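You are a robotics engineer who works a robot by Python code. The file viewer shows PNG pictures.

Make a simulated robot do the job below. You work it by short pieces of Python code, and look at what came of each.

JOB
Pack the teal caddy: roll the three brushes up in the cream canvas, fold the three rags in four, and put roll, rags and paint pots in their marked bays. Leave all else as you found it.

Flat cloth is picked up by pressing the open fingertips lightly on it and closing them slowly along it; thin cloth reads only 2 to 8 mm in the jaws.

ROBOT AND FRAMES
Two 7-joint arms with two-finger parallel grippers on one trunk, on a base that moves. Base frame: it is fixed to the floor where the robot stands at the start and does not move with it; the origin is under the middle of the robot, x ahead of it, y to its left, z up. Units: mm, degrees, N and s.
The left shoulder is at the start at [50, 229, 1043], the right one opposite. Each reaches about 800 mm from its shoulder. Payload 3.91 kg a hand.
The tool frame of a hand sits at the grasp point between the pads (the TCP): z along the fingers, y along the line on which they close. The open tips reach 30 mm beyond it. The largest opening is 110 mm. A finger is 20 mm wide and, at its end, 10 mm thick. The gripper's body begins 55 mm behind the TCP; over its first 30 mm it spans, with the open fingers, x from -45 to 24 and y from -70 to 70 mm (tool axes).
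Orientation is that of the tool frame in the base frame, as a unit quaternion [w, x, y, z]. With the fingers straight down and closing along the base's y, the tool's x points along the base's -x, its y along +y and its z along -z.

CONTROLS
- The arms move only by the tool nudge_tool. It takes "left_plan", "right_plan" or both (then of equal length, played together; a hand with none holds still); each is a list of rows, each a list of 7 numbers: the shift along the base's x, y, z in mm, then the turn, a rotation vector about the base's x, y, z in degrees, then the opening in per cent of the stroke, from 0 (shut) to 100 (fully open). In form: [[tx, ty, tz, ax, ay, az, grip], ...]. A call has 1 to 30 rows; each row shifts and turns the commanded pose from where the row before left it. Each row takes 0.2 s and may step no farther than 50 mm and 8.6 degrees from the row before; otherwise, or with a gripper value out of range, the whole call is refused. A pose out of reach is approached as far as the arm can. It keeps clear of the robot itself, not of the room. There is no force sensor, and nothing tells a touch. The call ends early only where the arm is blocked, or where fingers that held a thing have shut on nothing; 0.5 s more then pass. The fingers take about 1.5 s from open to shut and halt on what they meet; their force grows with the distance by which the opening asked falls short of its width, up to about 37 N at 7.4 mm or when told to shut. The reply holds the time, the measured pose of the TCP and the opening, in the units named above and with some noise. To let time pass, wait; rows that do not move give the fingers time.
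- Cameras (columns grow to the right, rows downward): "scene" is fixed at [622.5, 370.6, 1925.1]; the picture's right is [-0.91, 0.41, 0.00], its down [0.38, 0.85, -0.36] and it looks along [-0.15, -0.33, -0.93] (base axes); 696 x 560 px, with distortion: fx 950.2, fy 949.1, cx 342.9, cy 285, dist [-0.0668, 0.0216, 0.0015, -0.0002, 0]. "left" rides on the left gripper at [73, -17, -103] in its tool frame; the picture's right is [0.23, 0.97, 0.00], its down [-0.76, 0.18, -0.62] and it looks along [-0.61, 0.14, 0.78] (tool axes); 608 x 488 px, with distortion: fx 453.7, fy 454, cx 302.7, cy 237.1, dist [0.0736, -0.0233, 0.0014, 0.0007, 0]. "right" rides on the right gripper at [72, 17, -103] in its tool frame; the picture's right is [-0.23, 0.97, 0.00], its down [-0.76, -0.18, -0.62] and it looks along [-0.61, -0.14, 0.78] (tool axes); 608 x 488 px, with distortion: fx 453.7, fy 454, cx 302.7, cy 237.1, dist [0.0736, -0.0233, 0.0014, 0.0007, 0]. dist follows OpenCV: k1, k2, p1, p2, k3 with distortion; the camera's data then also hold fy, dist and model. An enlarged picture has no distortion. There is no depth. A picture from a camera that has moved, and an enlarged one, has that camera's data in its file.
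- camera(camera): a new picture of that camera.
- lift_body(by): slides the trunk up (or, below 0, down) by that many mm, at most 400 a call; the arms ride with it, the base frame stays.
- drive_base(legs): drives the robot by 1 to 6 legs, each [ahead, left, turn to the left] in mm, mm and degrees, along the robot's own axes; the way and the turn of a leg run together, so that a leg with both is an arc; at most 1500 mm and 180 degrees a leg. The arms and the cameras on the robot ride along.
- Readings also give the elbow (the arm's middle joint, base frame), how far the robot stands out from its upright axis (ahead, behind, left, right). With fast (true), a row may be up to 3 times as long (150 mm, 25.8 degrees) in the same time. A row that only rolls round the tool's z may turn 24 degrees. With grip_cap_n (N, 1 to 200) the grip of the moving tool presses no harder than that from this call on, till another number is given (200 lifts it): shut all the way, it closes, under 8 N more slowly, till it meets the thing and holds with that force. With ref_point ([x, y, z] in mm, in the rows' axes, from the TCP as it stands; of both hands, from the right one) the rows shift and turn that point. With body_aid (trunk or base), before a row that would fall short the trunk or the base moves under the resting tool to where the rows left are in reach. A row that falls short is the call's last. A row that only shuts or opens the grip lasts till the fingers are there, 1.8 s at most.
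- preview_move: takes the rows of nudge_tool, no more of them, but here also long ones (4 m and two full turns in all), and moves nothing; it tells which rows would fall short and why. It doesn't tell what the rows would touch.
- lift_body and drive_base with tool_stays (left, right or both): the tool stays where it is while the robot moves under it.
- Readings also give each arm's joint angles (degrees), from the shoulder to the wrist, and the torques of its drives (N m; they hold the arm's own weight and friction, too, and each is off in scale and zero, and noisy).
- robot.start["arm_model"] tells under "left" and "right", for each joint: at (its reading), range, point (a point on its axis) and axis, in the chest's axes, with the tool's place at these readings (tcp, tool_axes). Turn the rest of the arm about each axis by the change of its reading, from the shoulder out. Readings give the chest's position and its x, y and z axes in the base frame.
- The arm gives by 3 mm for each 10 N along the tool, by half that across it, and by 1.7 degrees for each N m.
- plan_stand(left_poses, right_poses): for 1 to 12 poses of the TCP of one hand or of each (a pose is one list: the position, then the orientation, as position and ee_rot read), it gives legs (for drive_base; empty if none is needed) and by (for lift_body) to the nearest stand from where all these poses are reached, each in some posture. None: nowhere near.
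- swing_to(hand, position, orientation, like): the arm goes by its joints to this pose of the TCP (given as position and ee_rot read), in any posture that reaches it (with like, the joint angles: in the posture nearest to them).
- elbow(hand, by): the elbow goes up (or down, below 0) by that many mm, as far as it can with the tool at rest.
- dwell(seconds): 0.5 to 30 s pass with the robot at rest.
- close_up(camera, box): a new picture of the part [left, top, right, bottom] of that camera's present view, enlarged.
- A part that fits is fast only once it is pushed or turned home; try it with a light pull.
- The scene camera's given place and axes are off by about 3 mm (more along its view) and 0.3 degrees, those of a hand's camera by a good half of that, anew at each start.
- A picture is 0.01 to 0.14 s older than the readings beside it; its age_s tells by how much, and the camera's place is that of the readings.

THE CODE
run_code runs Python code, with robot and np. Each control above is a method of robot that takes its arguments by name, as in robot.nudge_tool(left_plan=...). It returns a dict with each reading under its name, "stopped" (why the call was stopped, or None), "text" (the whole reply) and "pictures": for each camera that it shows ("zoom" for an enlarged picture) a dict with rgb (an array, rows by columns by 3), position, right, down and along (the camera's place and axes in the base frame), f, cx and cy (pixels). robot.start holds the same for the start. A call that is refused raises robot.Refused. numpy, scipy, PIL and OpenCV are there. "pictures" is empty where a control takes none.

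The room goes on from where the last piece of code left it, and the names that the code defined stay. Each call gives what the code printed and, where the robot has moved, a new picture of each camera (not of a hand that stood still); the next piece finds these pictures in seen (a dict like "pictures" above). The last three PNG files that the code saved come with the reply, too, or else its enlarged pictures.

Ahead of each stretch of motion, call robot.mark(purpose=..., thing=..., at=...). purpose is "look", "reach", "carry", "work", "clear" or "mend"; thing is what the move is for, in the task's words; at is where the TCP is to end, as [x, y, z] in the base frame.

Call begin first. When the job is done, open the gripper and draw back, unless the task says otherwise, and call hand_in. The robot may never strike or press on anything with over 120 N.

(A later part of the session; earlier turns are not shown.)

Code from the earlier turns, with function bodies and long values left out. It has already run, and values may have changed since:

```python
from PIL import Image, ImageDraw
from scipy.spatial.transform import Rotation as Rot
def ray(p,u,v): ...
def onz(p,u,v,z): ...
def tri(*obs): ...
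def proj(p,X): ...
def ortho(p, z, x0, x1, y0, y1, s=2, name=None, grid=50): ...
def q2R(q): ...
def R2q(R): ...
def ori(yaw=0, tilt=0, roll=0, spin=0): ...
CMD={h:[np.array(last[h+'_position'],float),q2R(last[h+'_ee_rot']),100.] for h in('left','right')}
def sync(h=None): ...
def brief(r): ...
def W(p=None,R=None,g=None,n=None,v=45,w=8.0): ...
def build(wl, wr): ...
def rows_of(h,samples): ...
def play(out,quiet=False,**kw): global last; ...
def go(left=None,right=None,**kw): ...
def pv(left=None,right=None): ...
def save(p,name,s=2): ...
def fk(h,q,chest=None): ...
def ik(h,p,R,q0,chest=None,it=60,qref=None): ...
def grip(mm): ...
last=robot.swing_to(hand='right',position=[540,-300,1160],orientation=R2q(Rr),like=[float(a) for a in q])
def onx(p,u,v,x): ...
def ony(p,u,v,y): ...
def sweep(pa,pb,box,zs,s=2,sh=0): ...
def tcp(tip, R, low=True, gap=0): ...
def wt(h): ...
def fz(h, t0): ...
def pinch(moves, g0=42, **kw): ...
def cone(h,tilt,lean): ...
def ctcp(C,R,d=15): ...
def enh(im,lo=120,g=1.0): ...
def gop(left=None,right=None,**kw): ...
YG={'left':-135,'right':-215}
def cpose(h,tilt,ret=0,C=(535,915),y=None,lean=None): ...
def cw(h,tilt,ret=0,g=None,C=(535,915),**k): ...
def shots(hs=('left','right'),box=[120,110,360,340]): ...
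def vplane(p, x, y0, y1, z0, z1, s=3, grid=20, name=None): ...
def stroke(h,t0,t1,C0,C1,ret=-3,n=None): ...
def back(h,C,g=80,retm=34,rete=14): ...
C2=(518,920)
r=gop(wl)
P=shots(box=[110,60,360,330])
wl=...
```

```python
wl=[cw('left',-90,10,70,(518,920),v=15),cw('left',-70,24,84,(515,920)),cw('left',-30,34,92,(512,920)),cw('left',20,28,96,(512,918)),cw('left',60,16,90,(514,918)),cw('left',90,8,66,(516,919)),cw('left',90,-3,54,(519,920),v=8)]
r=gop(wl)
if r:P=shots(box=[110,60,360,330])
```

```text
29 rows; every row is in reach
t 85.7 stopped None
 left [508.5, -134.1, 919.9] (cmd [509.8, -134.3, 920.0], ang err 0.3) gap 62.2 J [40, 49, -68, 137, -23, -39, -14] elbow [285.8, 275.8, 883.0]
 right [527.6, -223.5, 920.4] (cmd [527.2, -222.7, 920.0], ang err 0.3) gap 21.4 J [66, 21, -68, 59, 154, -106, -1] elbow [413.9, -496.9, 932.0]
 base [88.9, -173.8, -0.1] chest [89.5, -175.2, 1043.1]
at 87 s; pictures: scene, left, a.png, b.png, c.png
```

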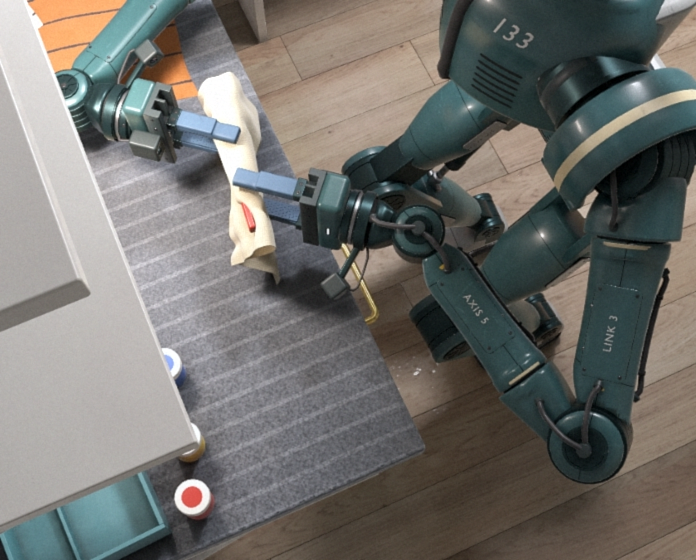

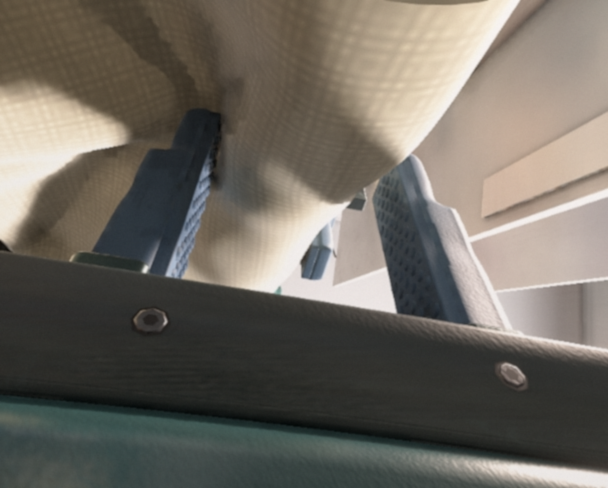

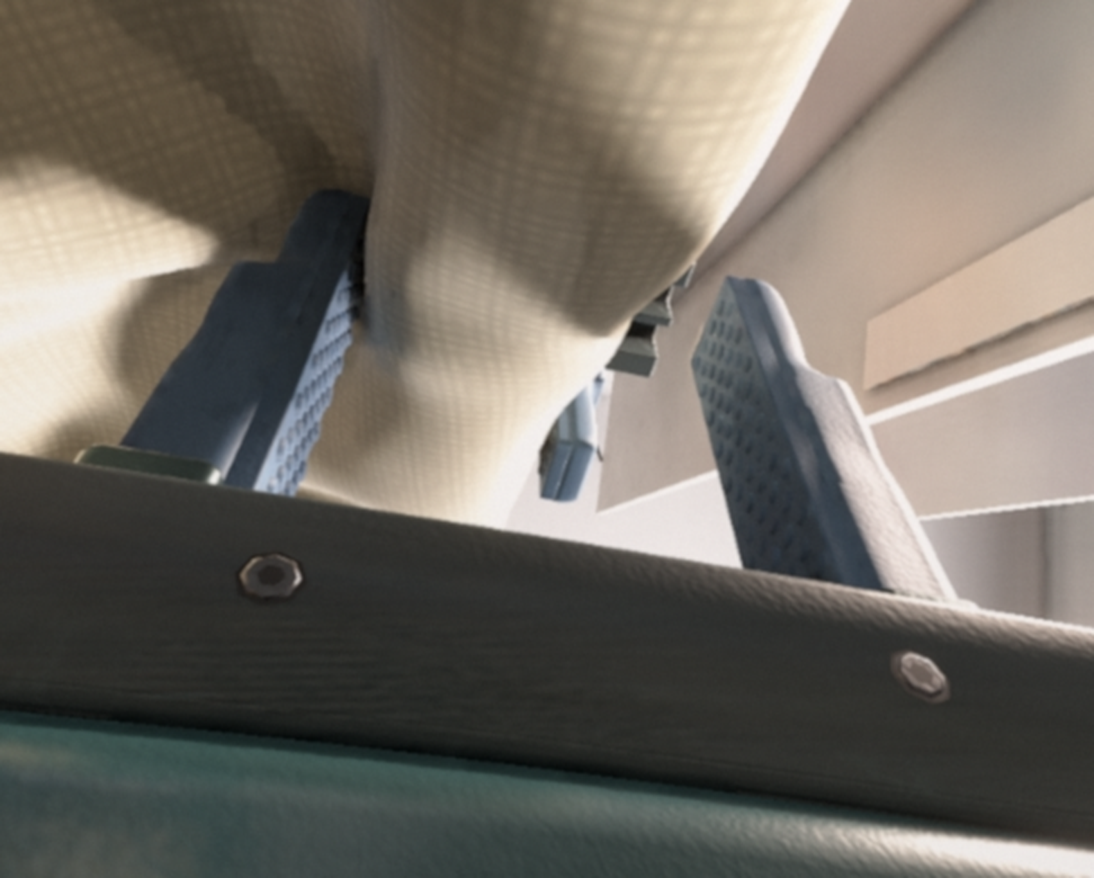

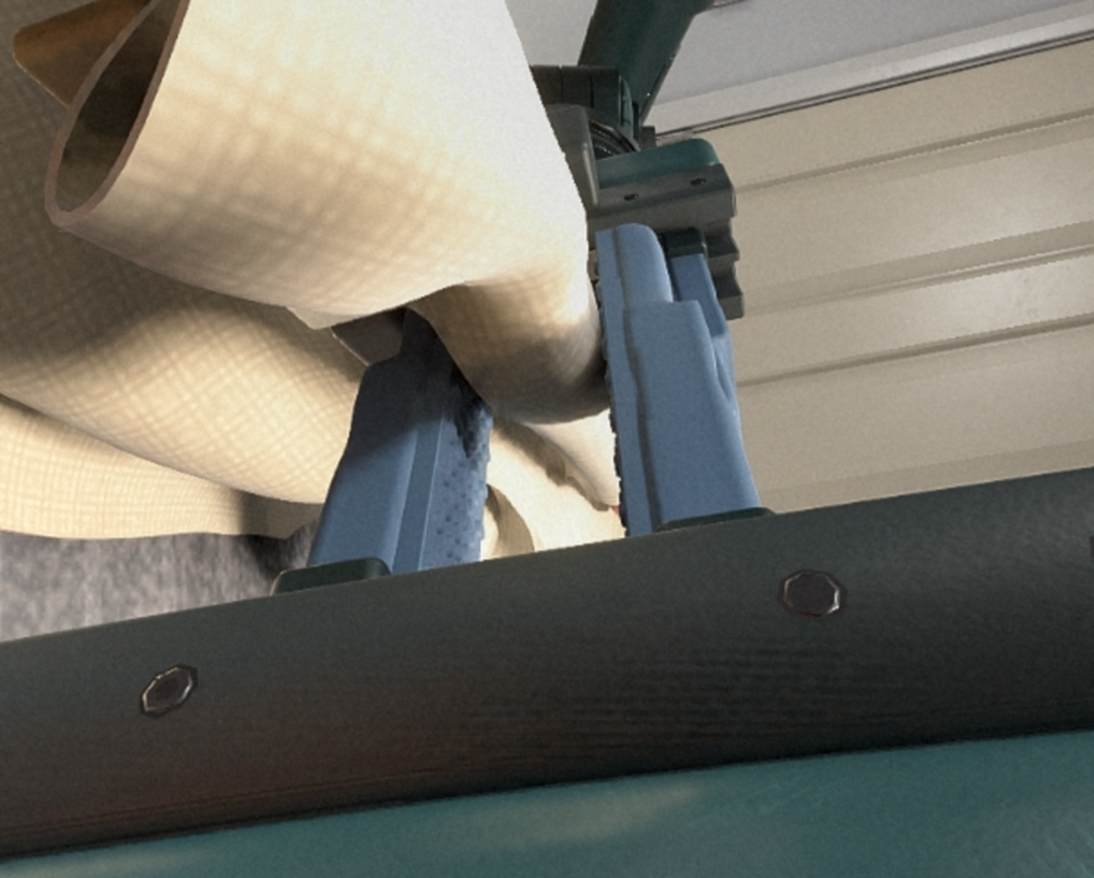

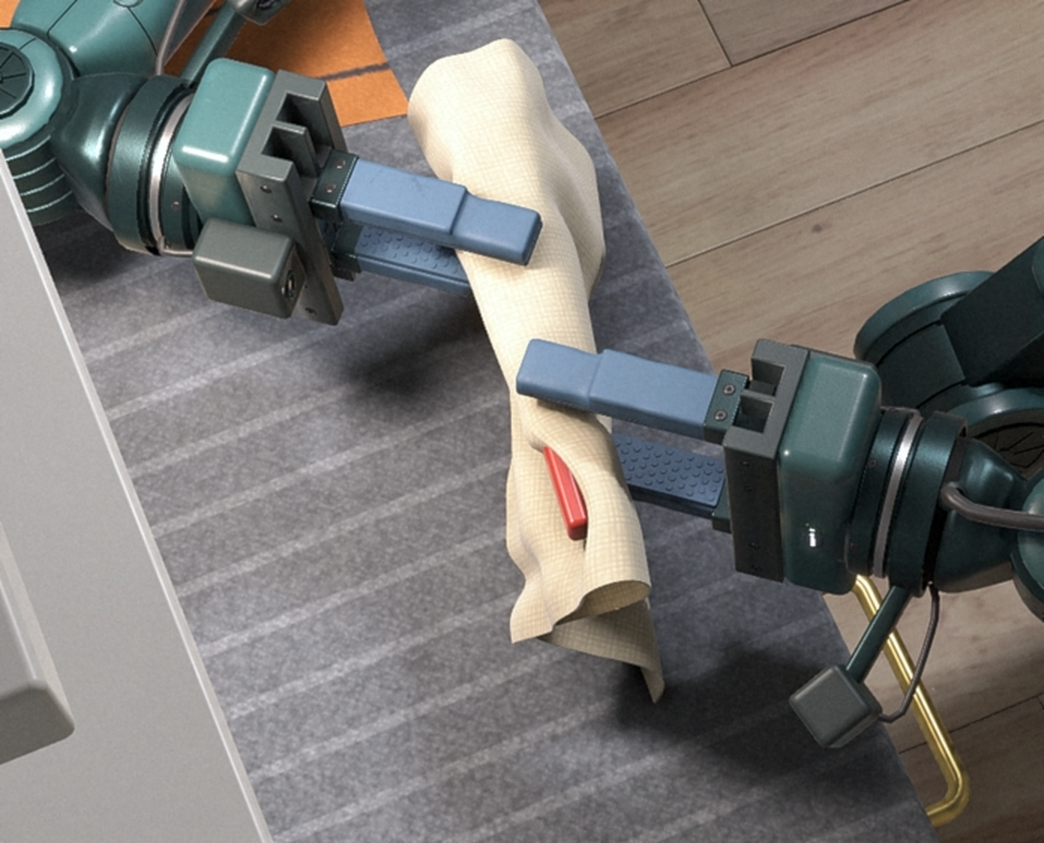

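```python
z=robot.close_up(camera='scene',box=[205,170,315,290])['pictures']['zoom'];save(z,'a.png',1.6)
ortho(P['z'],925,450,600,-320,-20,s=4,name='b.png',grid=20)
z=robot.close_up(camera='right',box=[0,0,420,330])['pictures']['zoom']
x=(np.clip((z['rgb']/255.)**0.7,0,1)*255).astype('u1');Image.fromarray(x).rotate(90,expand=True).resize((972,1216)).save('c.png')
```

```text
at 88 s; pictures: a.png, b.png, c.png
```

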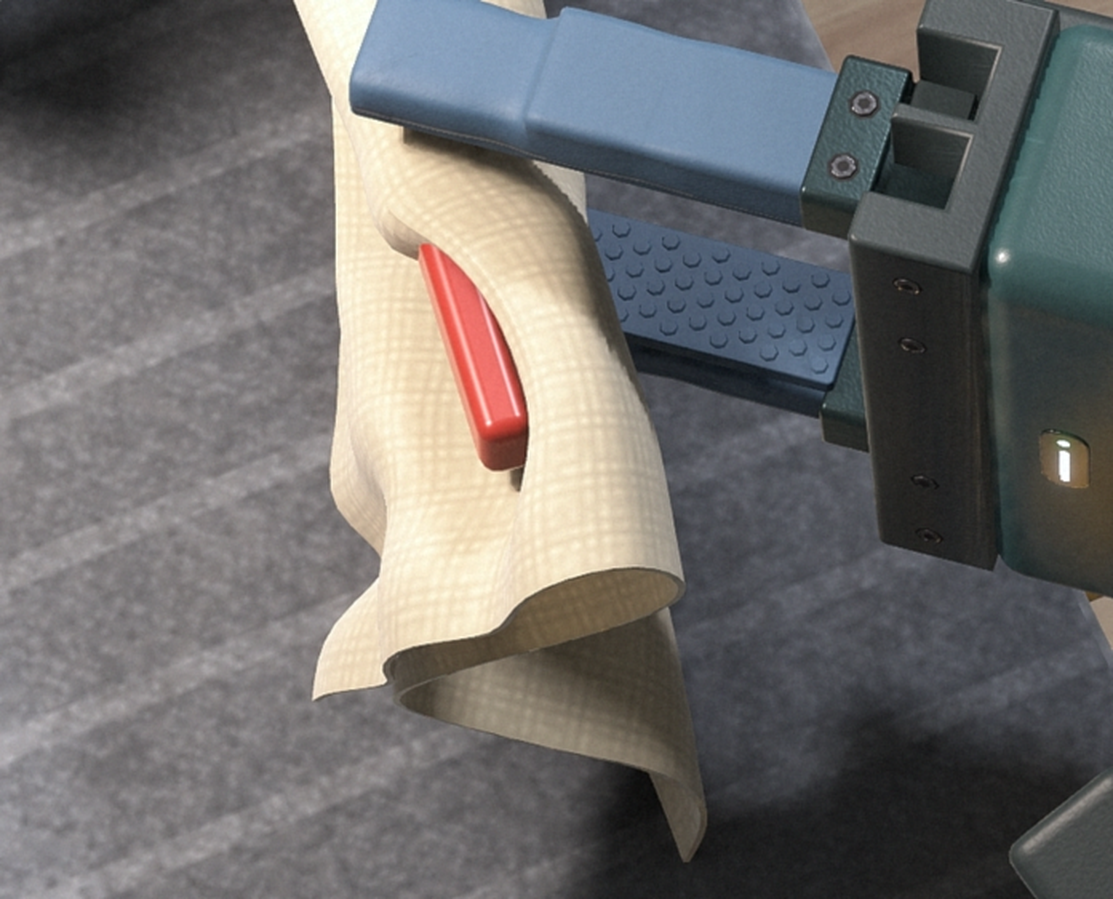

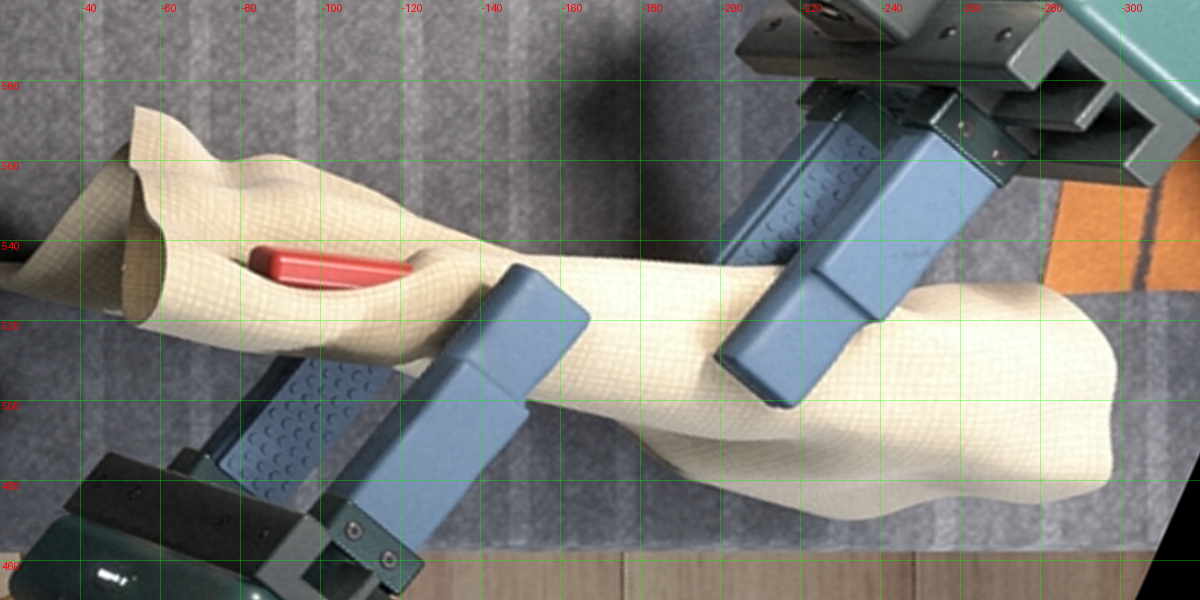

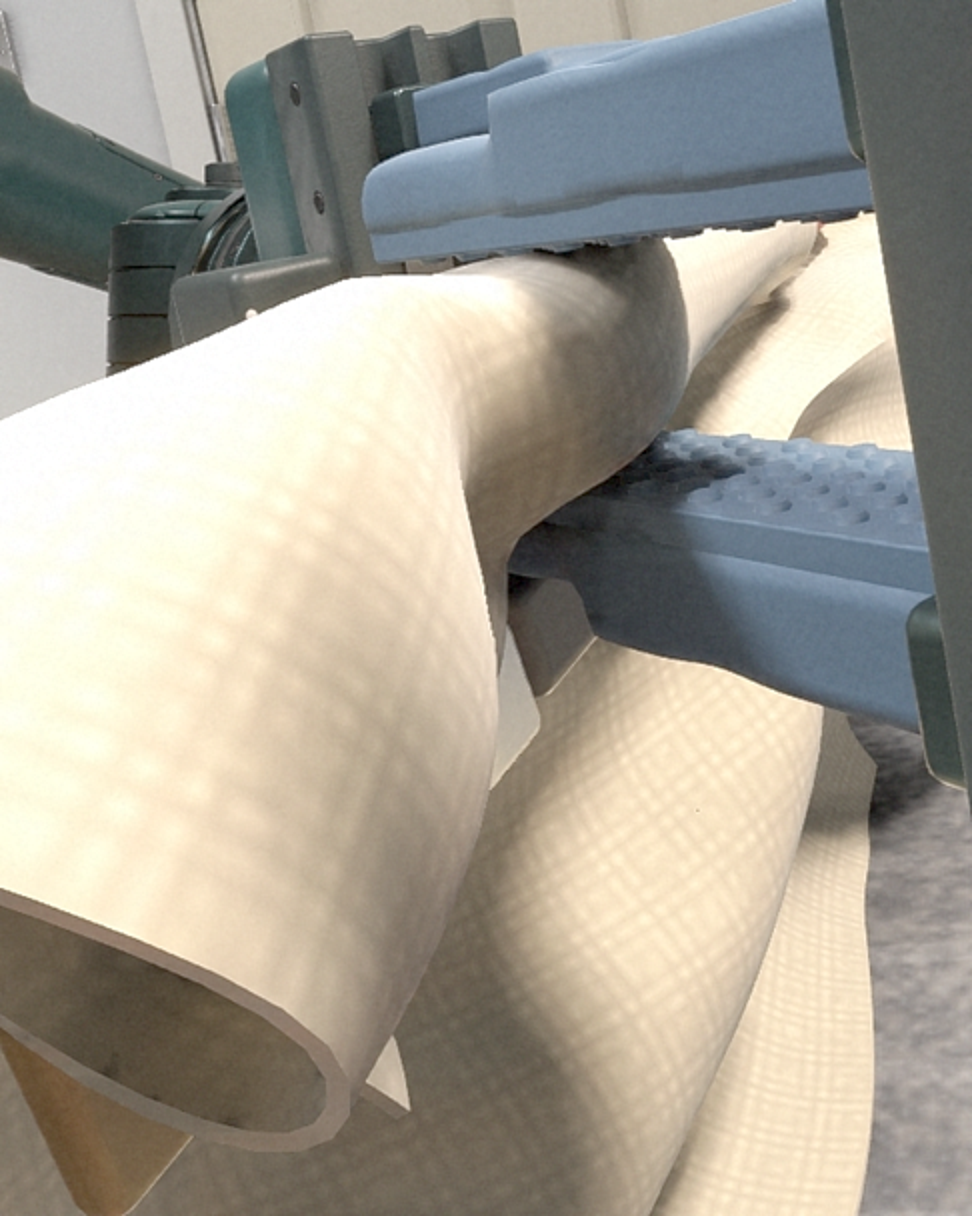

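```python
r=go(left=[cw('left',90,-5,46,(520,919)),W(g=grip(38)),W(g=0)],grip_cap_n=5)
P=shots(box=[110,60,360,330])
z=robot.close_up(camera='right',box=[0,0,420,330])['pictures']['zoom']
def upr(z,name,rot=90,g=0.7):
    x=(np.clip((z['rgb']/255.)**g,0,1)*255).astype('u1');I=Image.fromarray(x).rotate(rot,expand=True);I.resize((int(I.width*1.7),int(I.height*1.7))).save(name)
upr(z,'b.png')
```

```text
t 90.4 stopped None
 left [510.8, -135.4, 918.3] (cmd [512.3, -135.6, 919.0], ang err 0.4) gap 40.8 J [41, 49, -68, 136, -22, -40, -15] elbow [288.0, 274.0, 882.0]
 right [527.7, -224.0, 921.8] (cmd [527.2, -222.7, 920.0], ang err 0.6) gap 20.7 J [66, 21, -68, 59, 155, -107, -1] elbow [413.9, -496.9, 932.0]
 base [88.9, -173.8, -0.1] chest [89.5, -175.2, 1043.1]
at 92 s; pictures: scene, left, a.png, c.png, b.png
```

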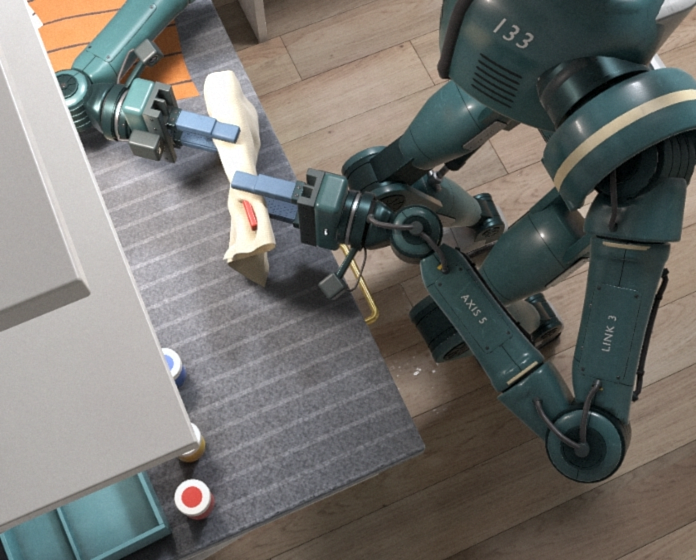

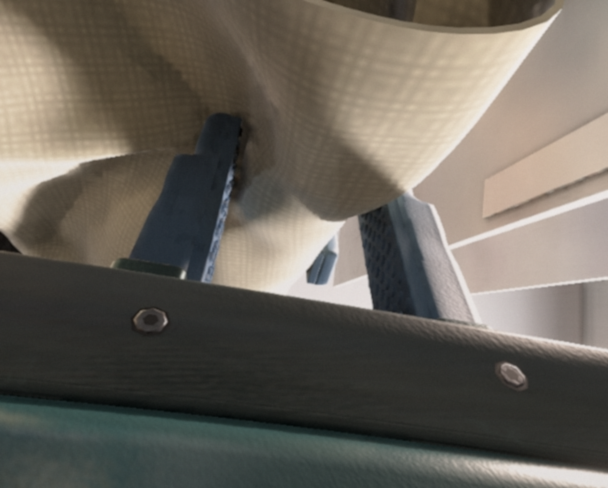

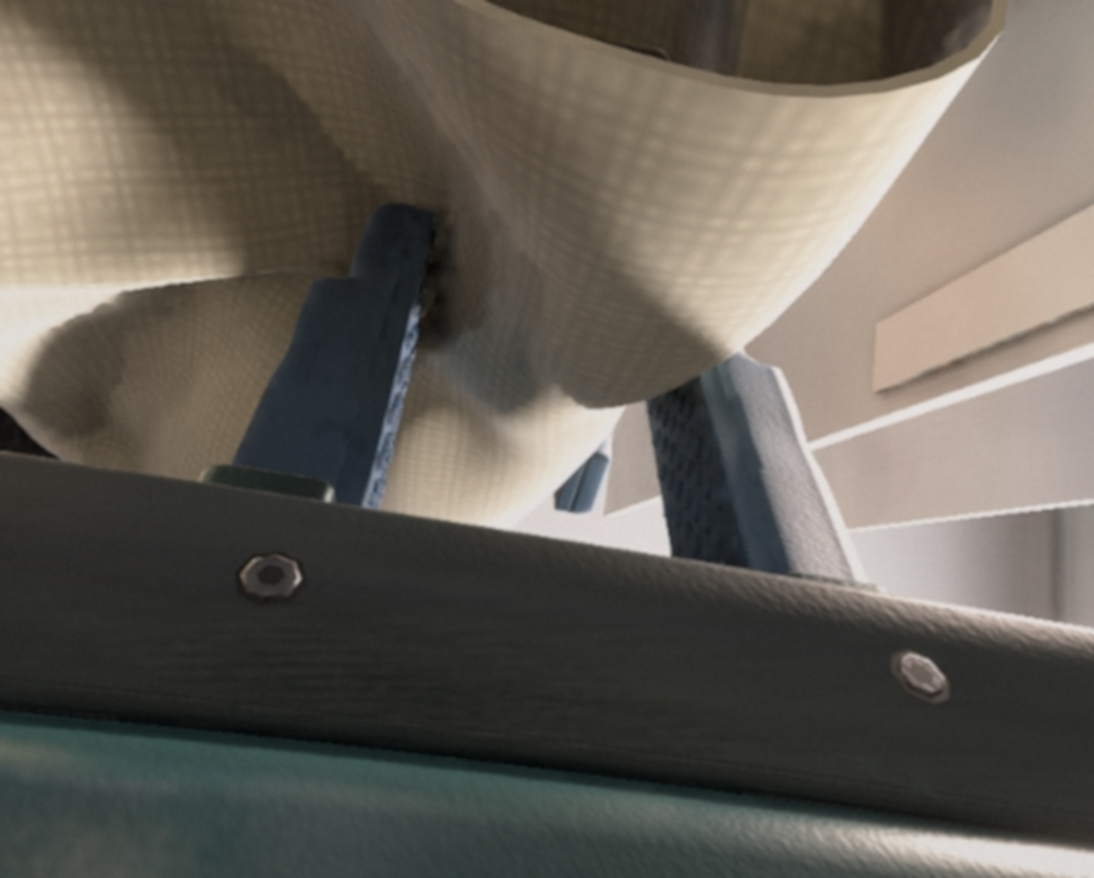

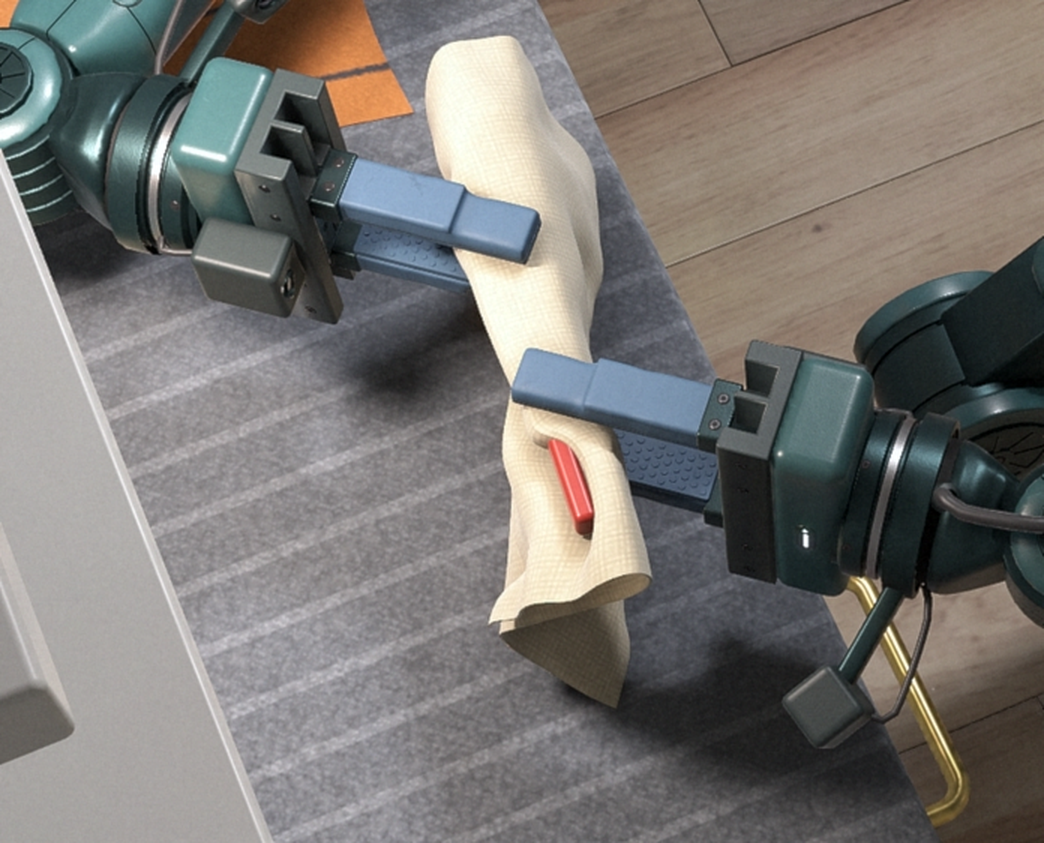

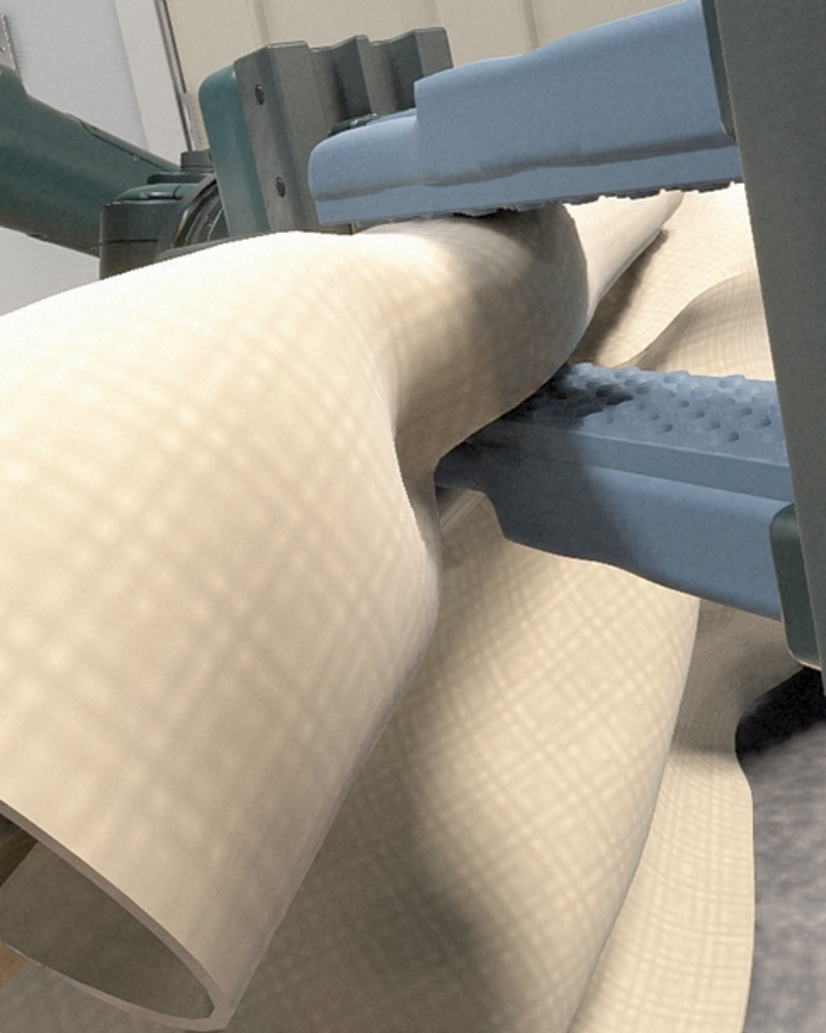

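```python
r=go(left=[W(g=0)],grip_cap_n=7,quiet=True)
wr=[cw('right',-90,-3,30,(518,923)),cw('right',-90,-3,33,(518,924)),cw('right',-90,14,36,(518,924),v=9),cw('right',-80,30,60,(518,922),v=12),cw('right',-60,36,84,(516,920))]
r=gop(right=wr)
if r:P=shots(box=[110,60,360,330])
```

```text
9 rows; every row is in reach
STOPPED t: 95.5
left_position: [511.4, -135.4, 920.1]
left_ee_rot: [0.642, 0.639, 0.299, 0.301]
left_finger_gap: 24.5
left_joint angles: [40.4, 48.7, -67.8, 136.0, -22.9, -39.2, -14.7]
left_joint torques: [9.74, 1.98, 3.44, 2.65, -0.62, 0.25, -0.11]
left_elbow: [288.0, 273.9, 880.9]
right_position: [542.9, -236.4, 924.8]
right_ee_rot: [-0.286, -0.313, 0.645, 0.636]
right_finger_gap: 48.3
right_joint angles: [68.5, 19.6, -67.2, 53.4, 153.0, -110.4, -2.8]
right_joint torques: [14.03, 0.35, 5.21, 2.51, 0.96, 0.08, 0.1]
right_elbow: [420.0, -491.0, 941.0]
right joints allow a turn about the tool's z of: [180.0, -170.0]
trunk travel left (down, up): [-263.0, 240.0]
robot x, y, heading: [88.9, -173.8, -0.1]
stands out: [650.0, 300.0, 520.0, 390.0]
chest position: [89.6, -175.2, 1043.1]
chest axes: [[1.0, -0.0015, -0.0001], [0.0015, 1.0, -0.0001], [0.0001, 0.0001, 1.0]]
stopped in row 5 (left hand): the held thing left the tool; the commanded pose is now the measured one
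at 96 s; pictures: scene, right, left, a.png, b.png, c.png
```

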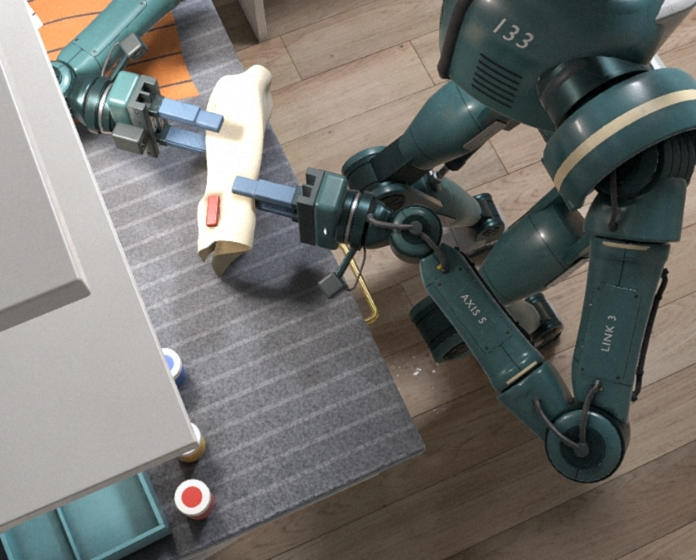

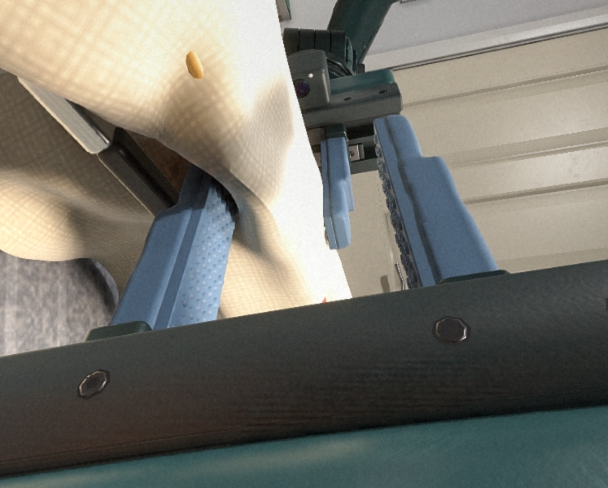

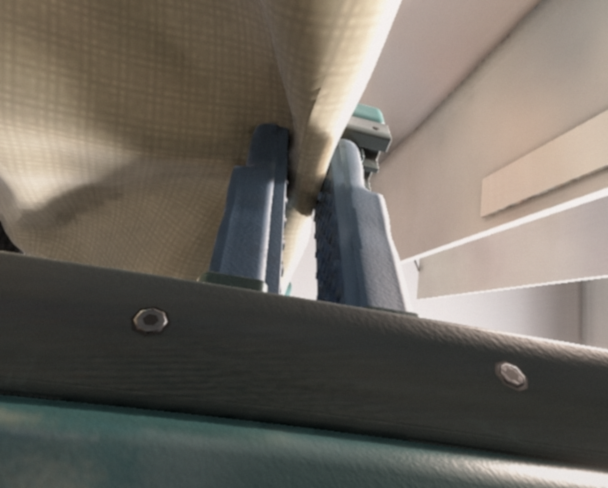

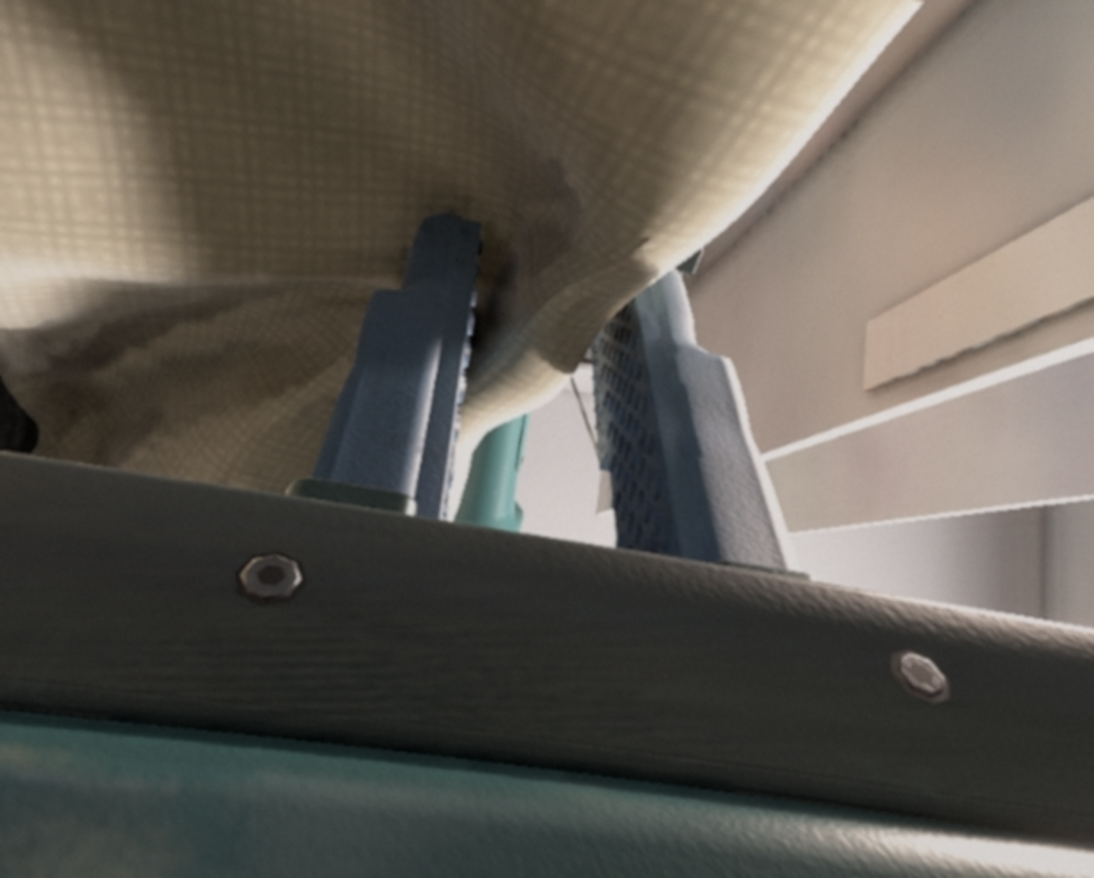

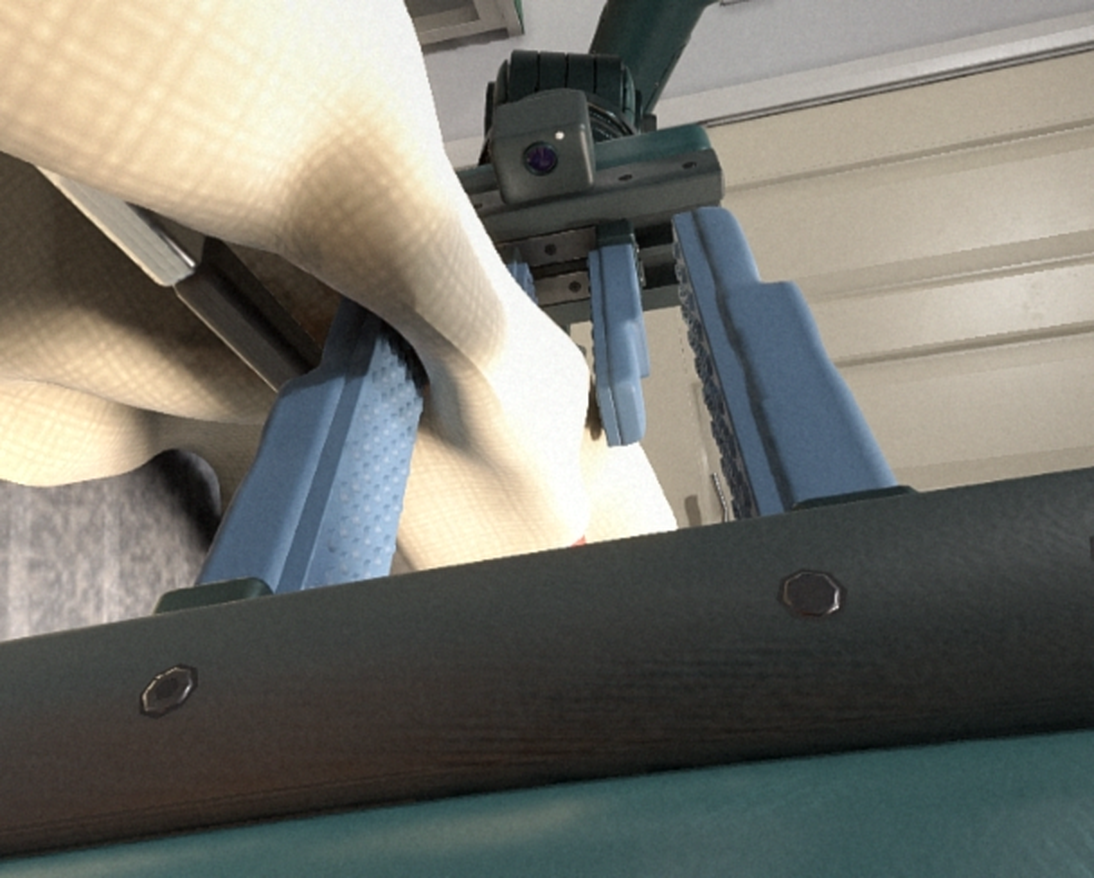

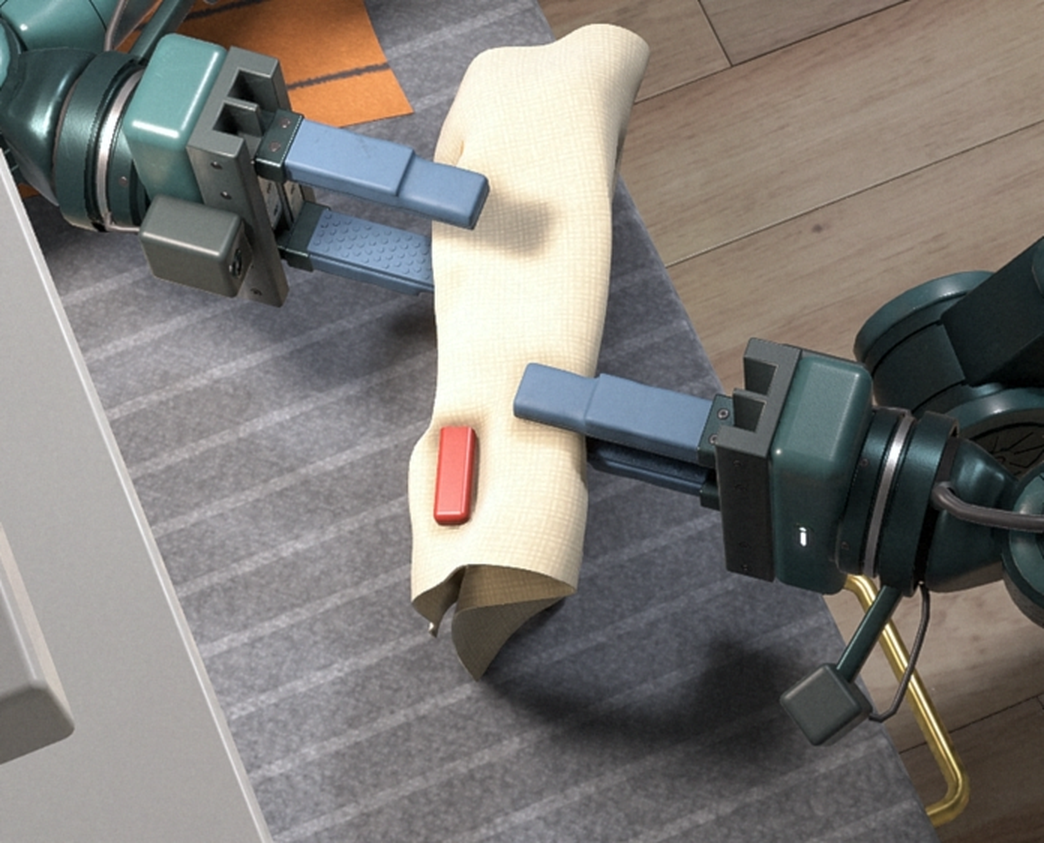

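```python
CMD['left'][2]=0;CMD['right'][2]=grip(48)
def handpts(h,p,R,gap=60):
    s=-1 if h=='left' else 1;P={}
    P['body']=[(x,y,z) for x in(-22,24) for y in(-70,70) for z in(-55,-78)]+[(x,y,z) for x in(-32,32) for y in(-60,60) for z in(-80,-112)]+[(-47,y,z) for y in(-20,20) for z in(-55,-95)]
    P['cam']=[(73+a,s*17+b,-110+c) for a in(-20,22) for b in(-18,18) for c in(-22,14)]
    P['fing']=[(x,y*(gap/2+t),z) for x in(-10,10) for y in(-1,1) for t,z in((0,30),(8,30),(14,0),(17,-50))]
    P['wrist']=[(50*np.cos(a),50*np.sin(a),z) for a in np.arange(8)*np.pi/4 for z in(-150,-235)]
    return {k:R.apply(np.array(v,float))+p for k,v in P.items()}
def lows(h,p,R,gap=60): return {k:int(v[:,2].min()) for k,v in handpts(h,np.array(p,float),R,gap).items()}
r=robot.camera(camera='scene');print(r.get('left_finger_gap'),r.get('t'))
P=shots(box=[110,40,360,310]);ortho(P['z'],915,420,620,-340,-20,s=4,name='c.png',grid=20)
for t,z in((90,882),(70,868),(55,855),(45,848),(30,842)):
    print(t,z,lows('left',[530,-135,z],cone('left',t,40),5),lows('right',[560,-236,z+6],cone('right',-t,40),48))
```

```text
None None
90 882 {'body': 812, 'cam': 847, 'fing': 862, 'wrist': 832} {'body': 818, 'cam': 887, 'fing': 847, 'wrist': 838}
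70 868 {'body': 811, 'cam': 839, 'fing': 848, 'wrist': 860} {'body': 817, 'cam': 877, 'fing': 833, 'wrist': 866}
55 855 {'body': 812, 'cam': 833, 'fing': 829, 'wrist': 878} {'body': 818, 'cam': 867, 'fing': 817, 'wrist': 884}
45 848 {'body': 817, 'cam': 832, 'fing': 819, 'wrist': 888} {'body': 823, 'cam': 862, 'fing': 810, 'wrist': 894}
30 842 {'body': 830, 'cam': 835, 'fing': 811, 'wrist': 904} {'body': 836, 'cam': 858, 'fing': 806, 'wrist': 910}
at 97 s; pictures: a.png, b.png, c.png
```

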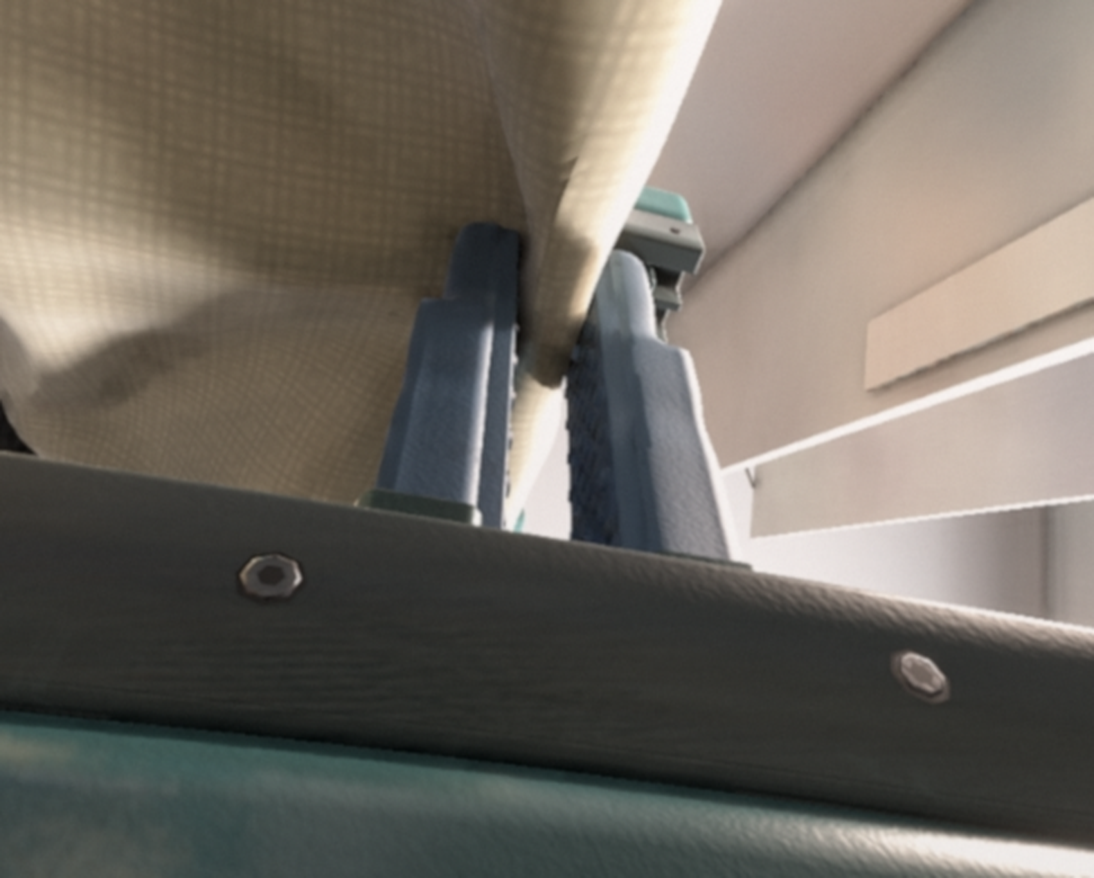

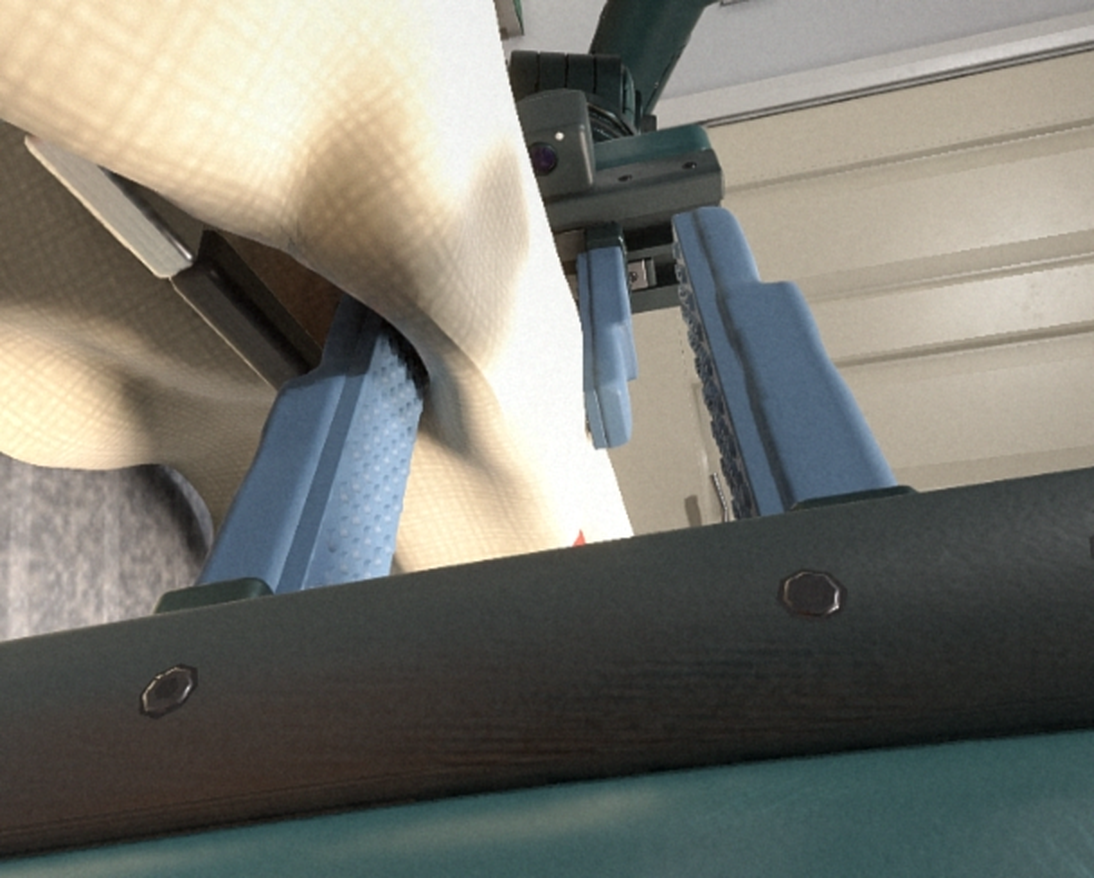

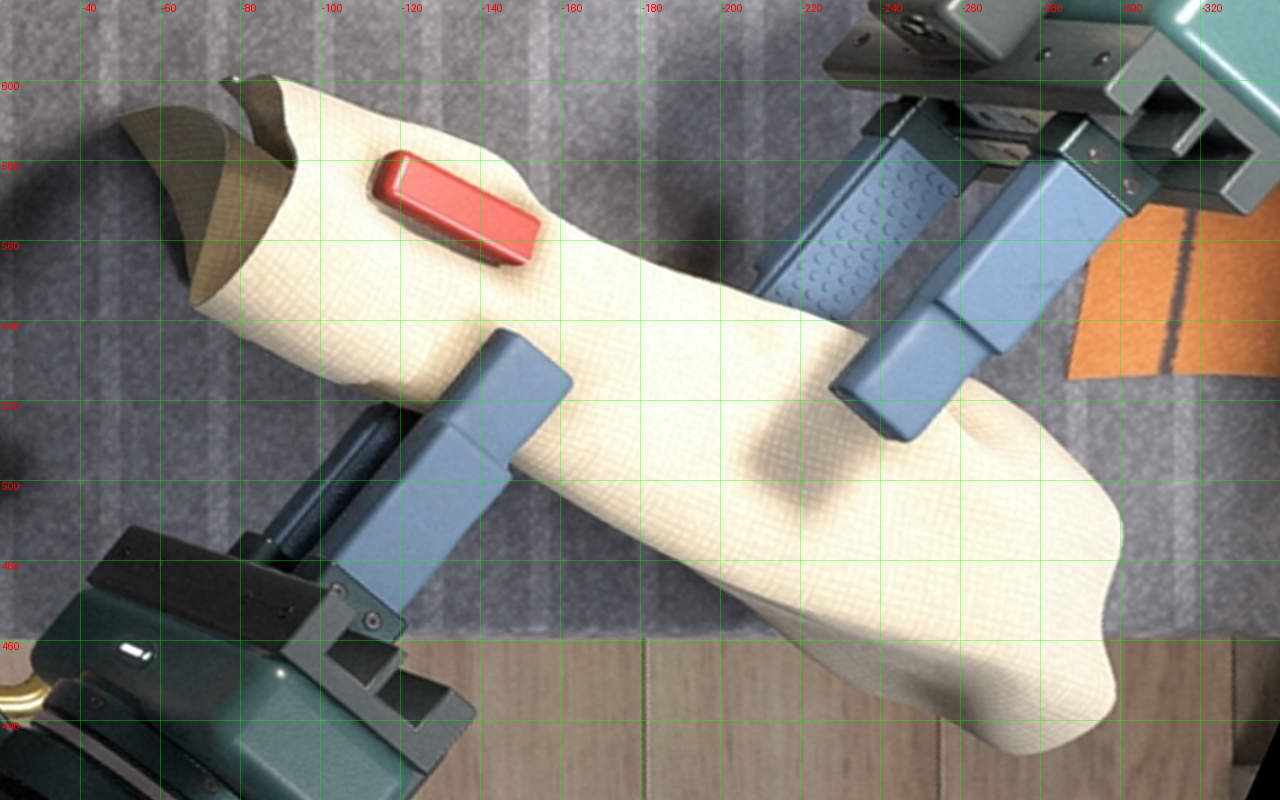

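```python
Rz=lambda a:Rot.from_euler('z',a,degrees=True)
RL1=Rz(20)*cone('left',90,40)
tip=np.array([540,-150,884.]);p=tip-20*RL1.apply([0,0,1])
robot.mark(purpose='mend',thing='canvas bundle with the brushes',at=p.round().tolist())
r=gop([W(p,RL1,n=8)],[W(CMD['right'][0]+[0,0,-38],cone('right',-88,40))])
if r:
    P=shots(box=[110,60,360,330]);ortho(P['z'],880,420,620,-340,-20,s=4,name='c.png',grid=20)
```

```text
8 rows; every row is in reach
t 99.0 stopped None
 left [520.5, -143.8, 884.2] (cmd [521.2, -143.2, 884.0], ang err 0.2) gap 11.2 J [31, 33, -69, 131, -39, -63, -18] elbow [285.0, 207.9, 815.0]
 right [543.2, -236.6, 886.5] (cmd [542.9, -236.4, 886.8], ang err 0.4) gap 48.3 J [66, 18, -68, 49, 150, -112, -8] elbow [416.9, -481.0, 926.0]
 base [88.9, -173.8, -0.1] chest [89.6, -175.3, 1043.1]
at 99 s; pictures: scene, right, left, a.png, b.png, c.png
```

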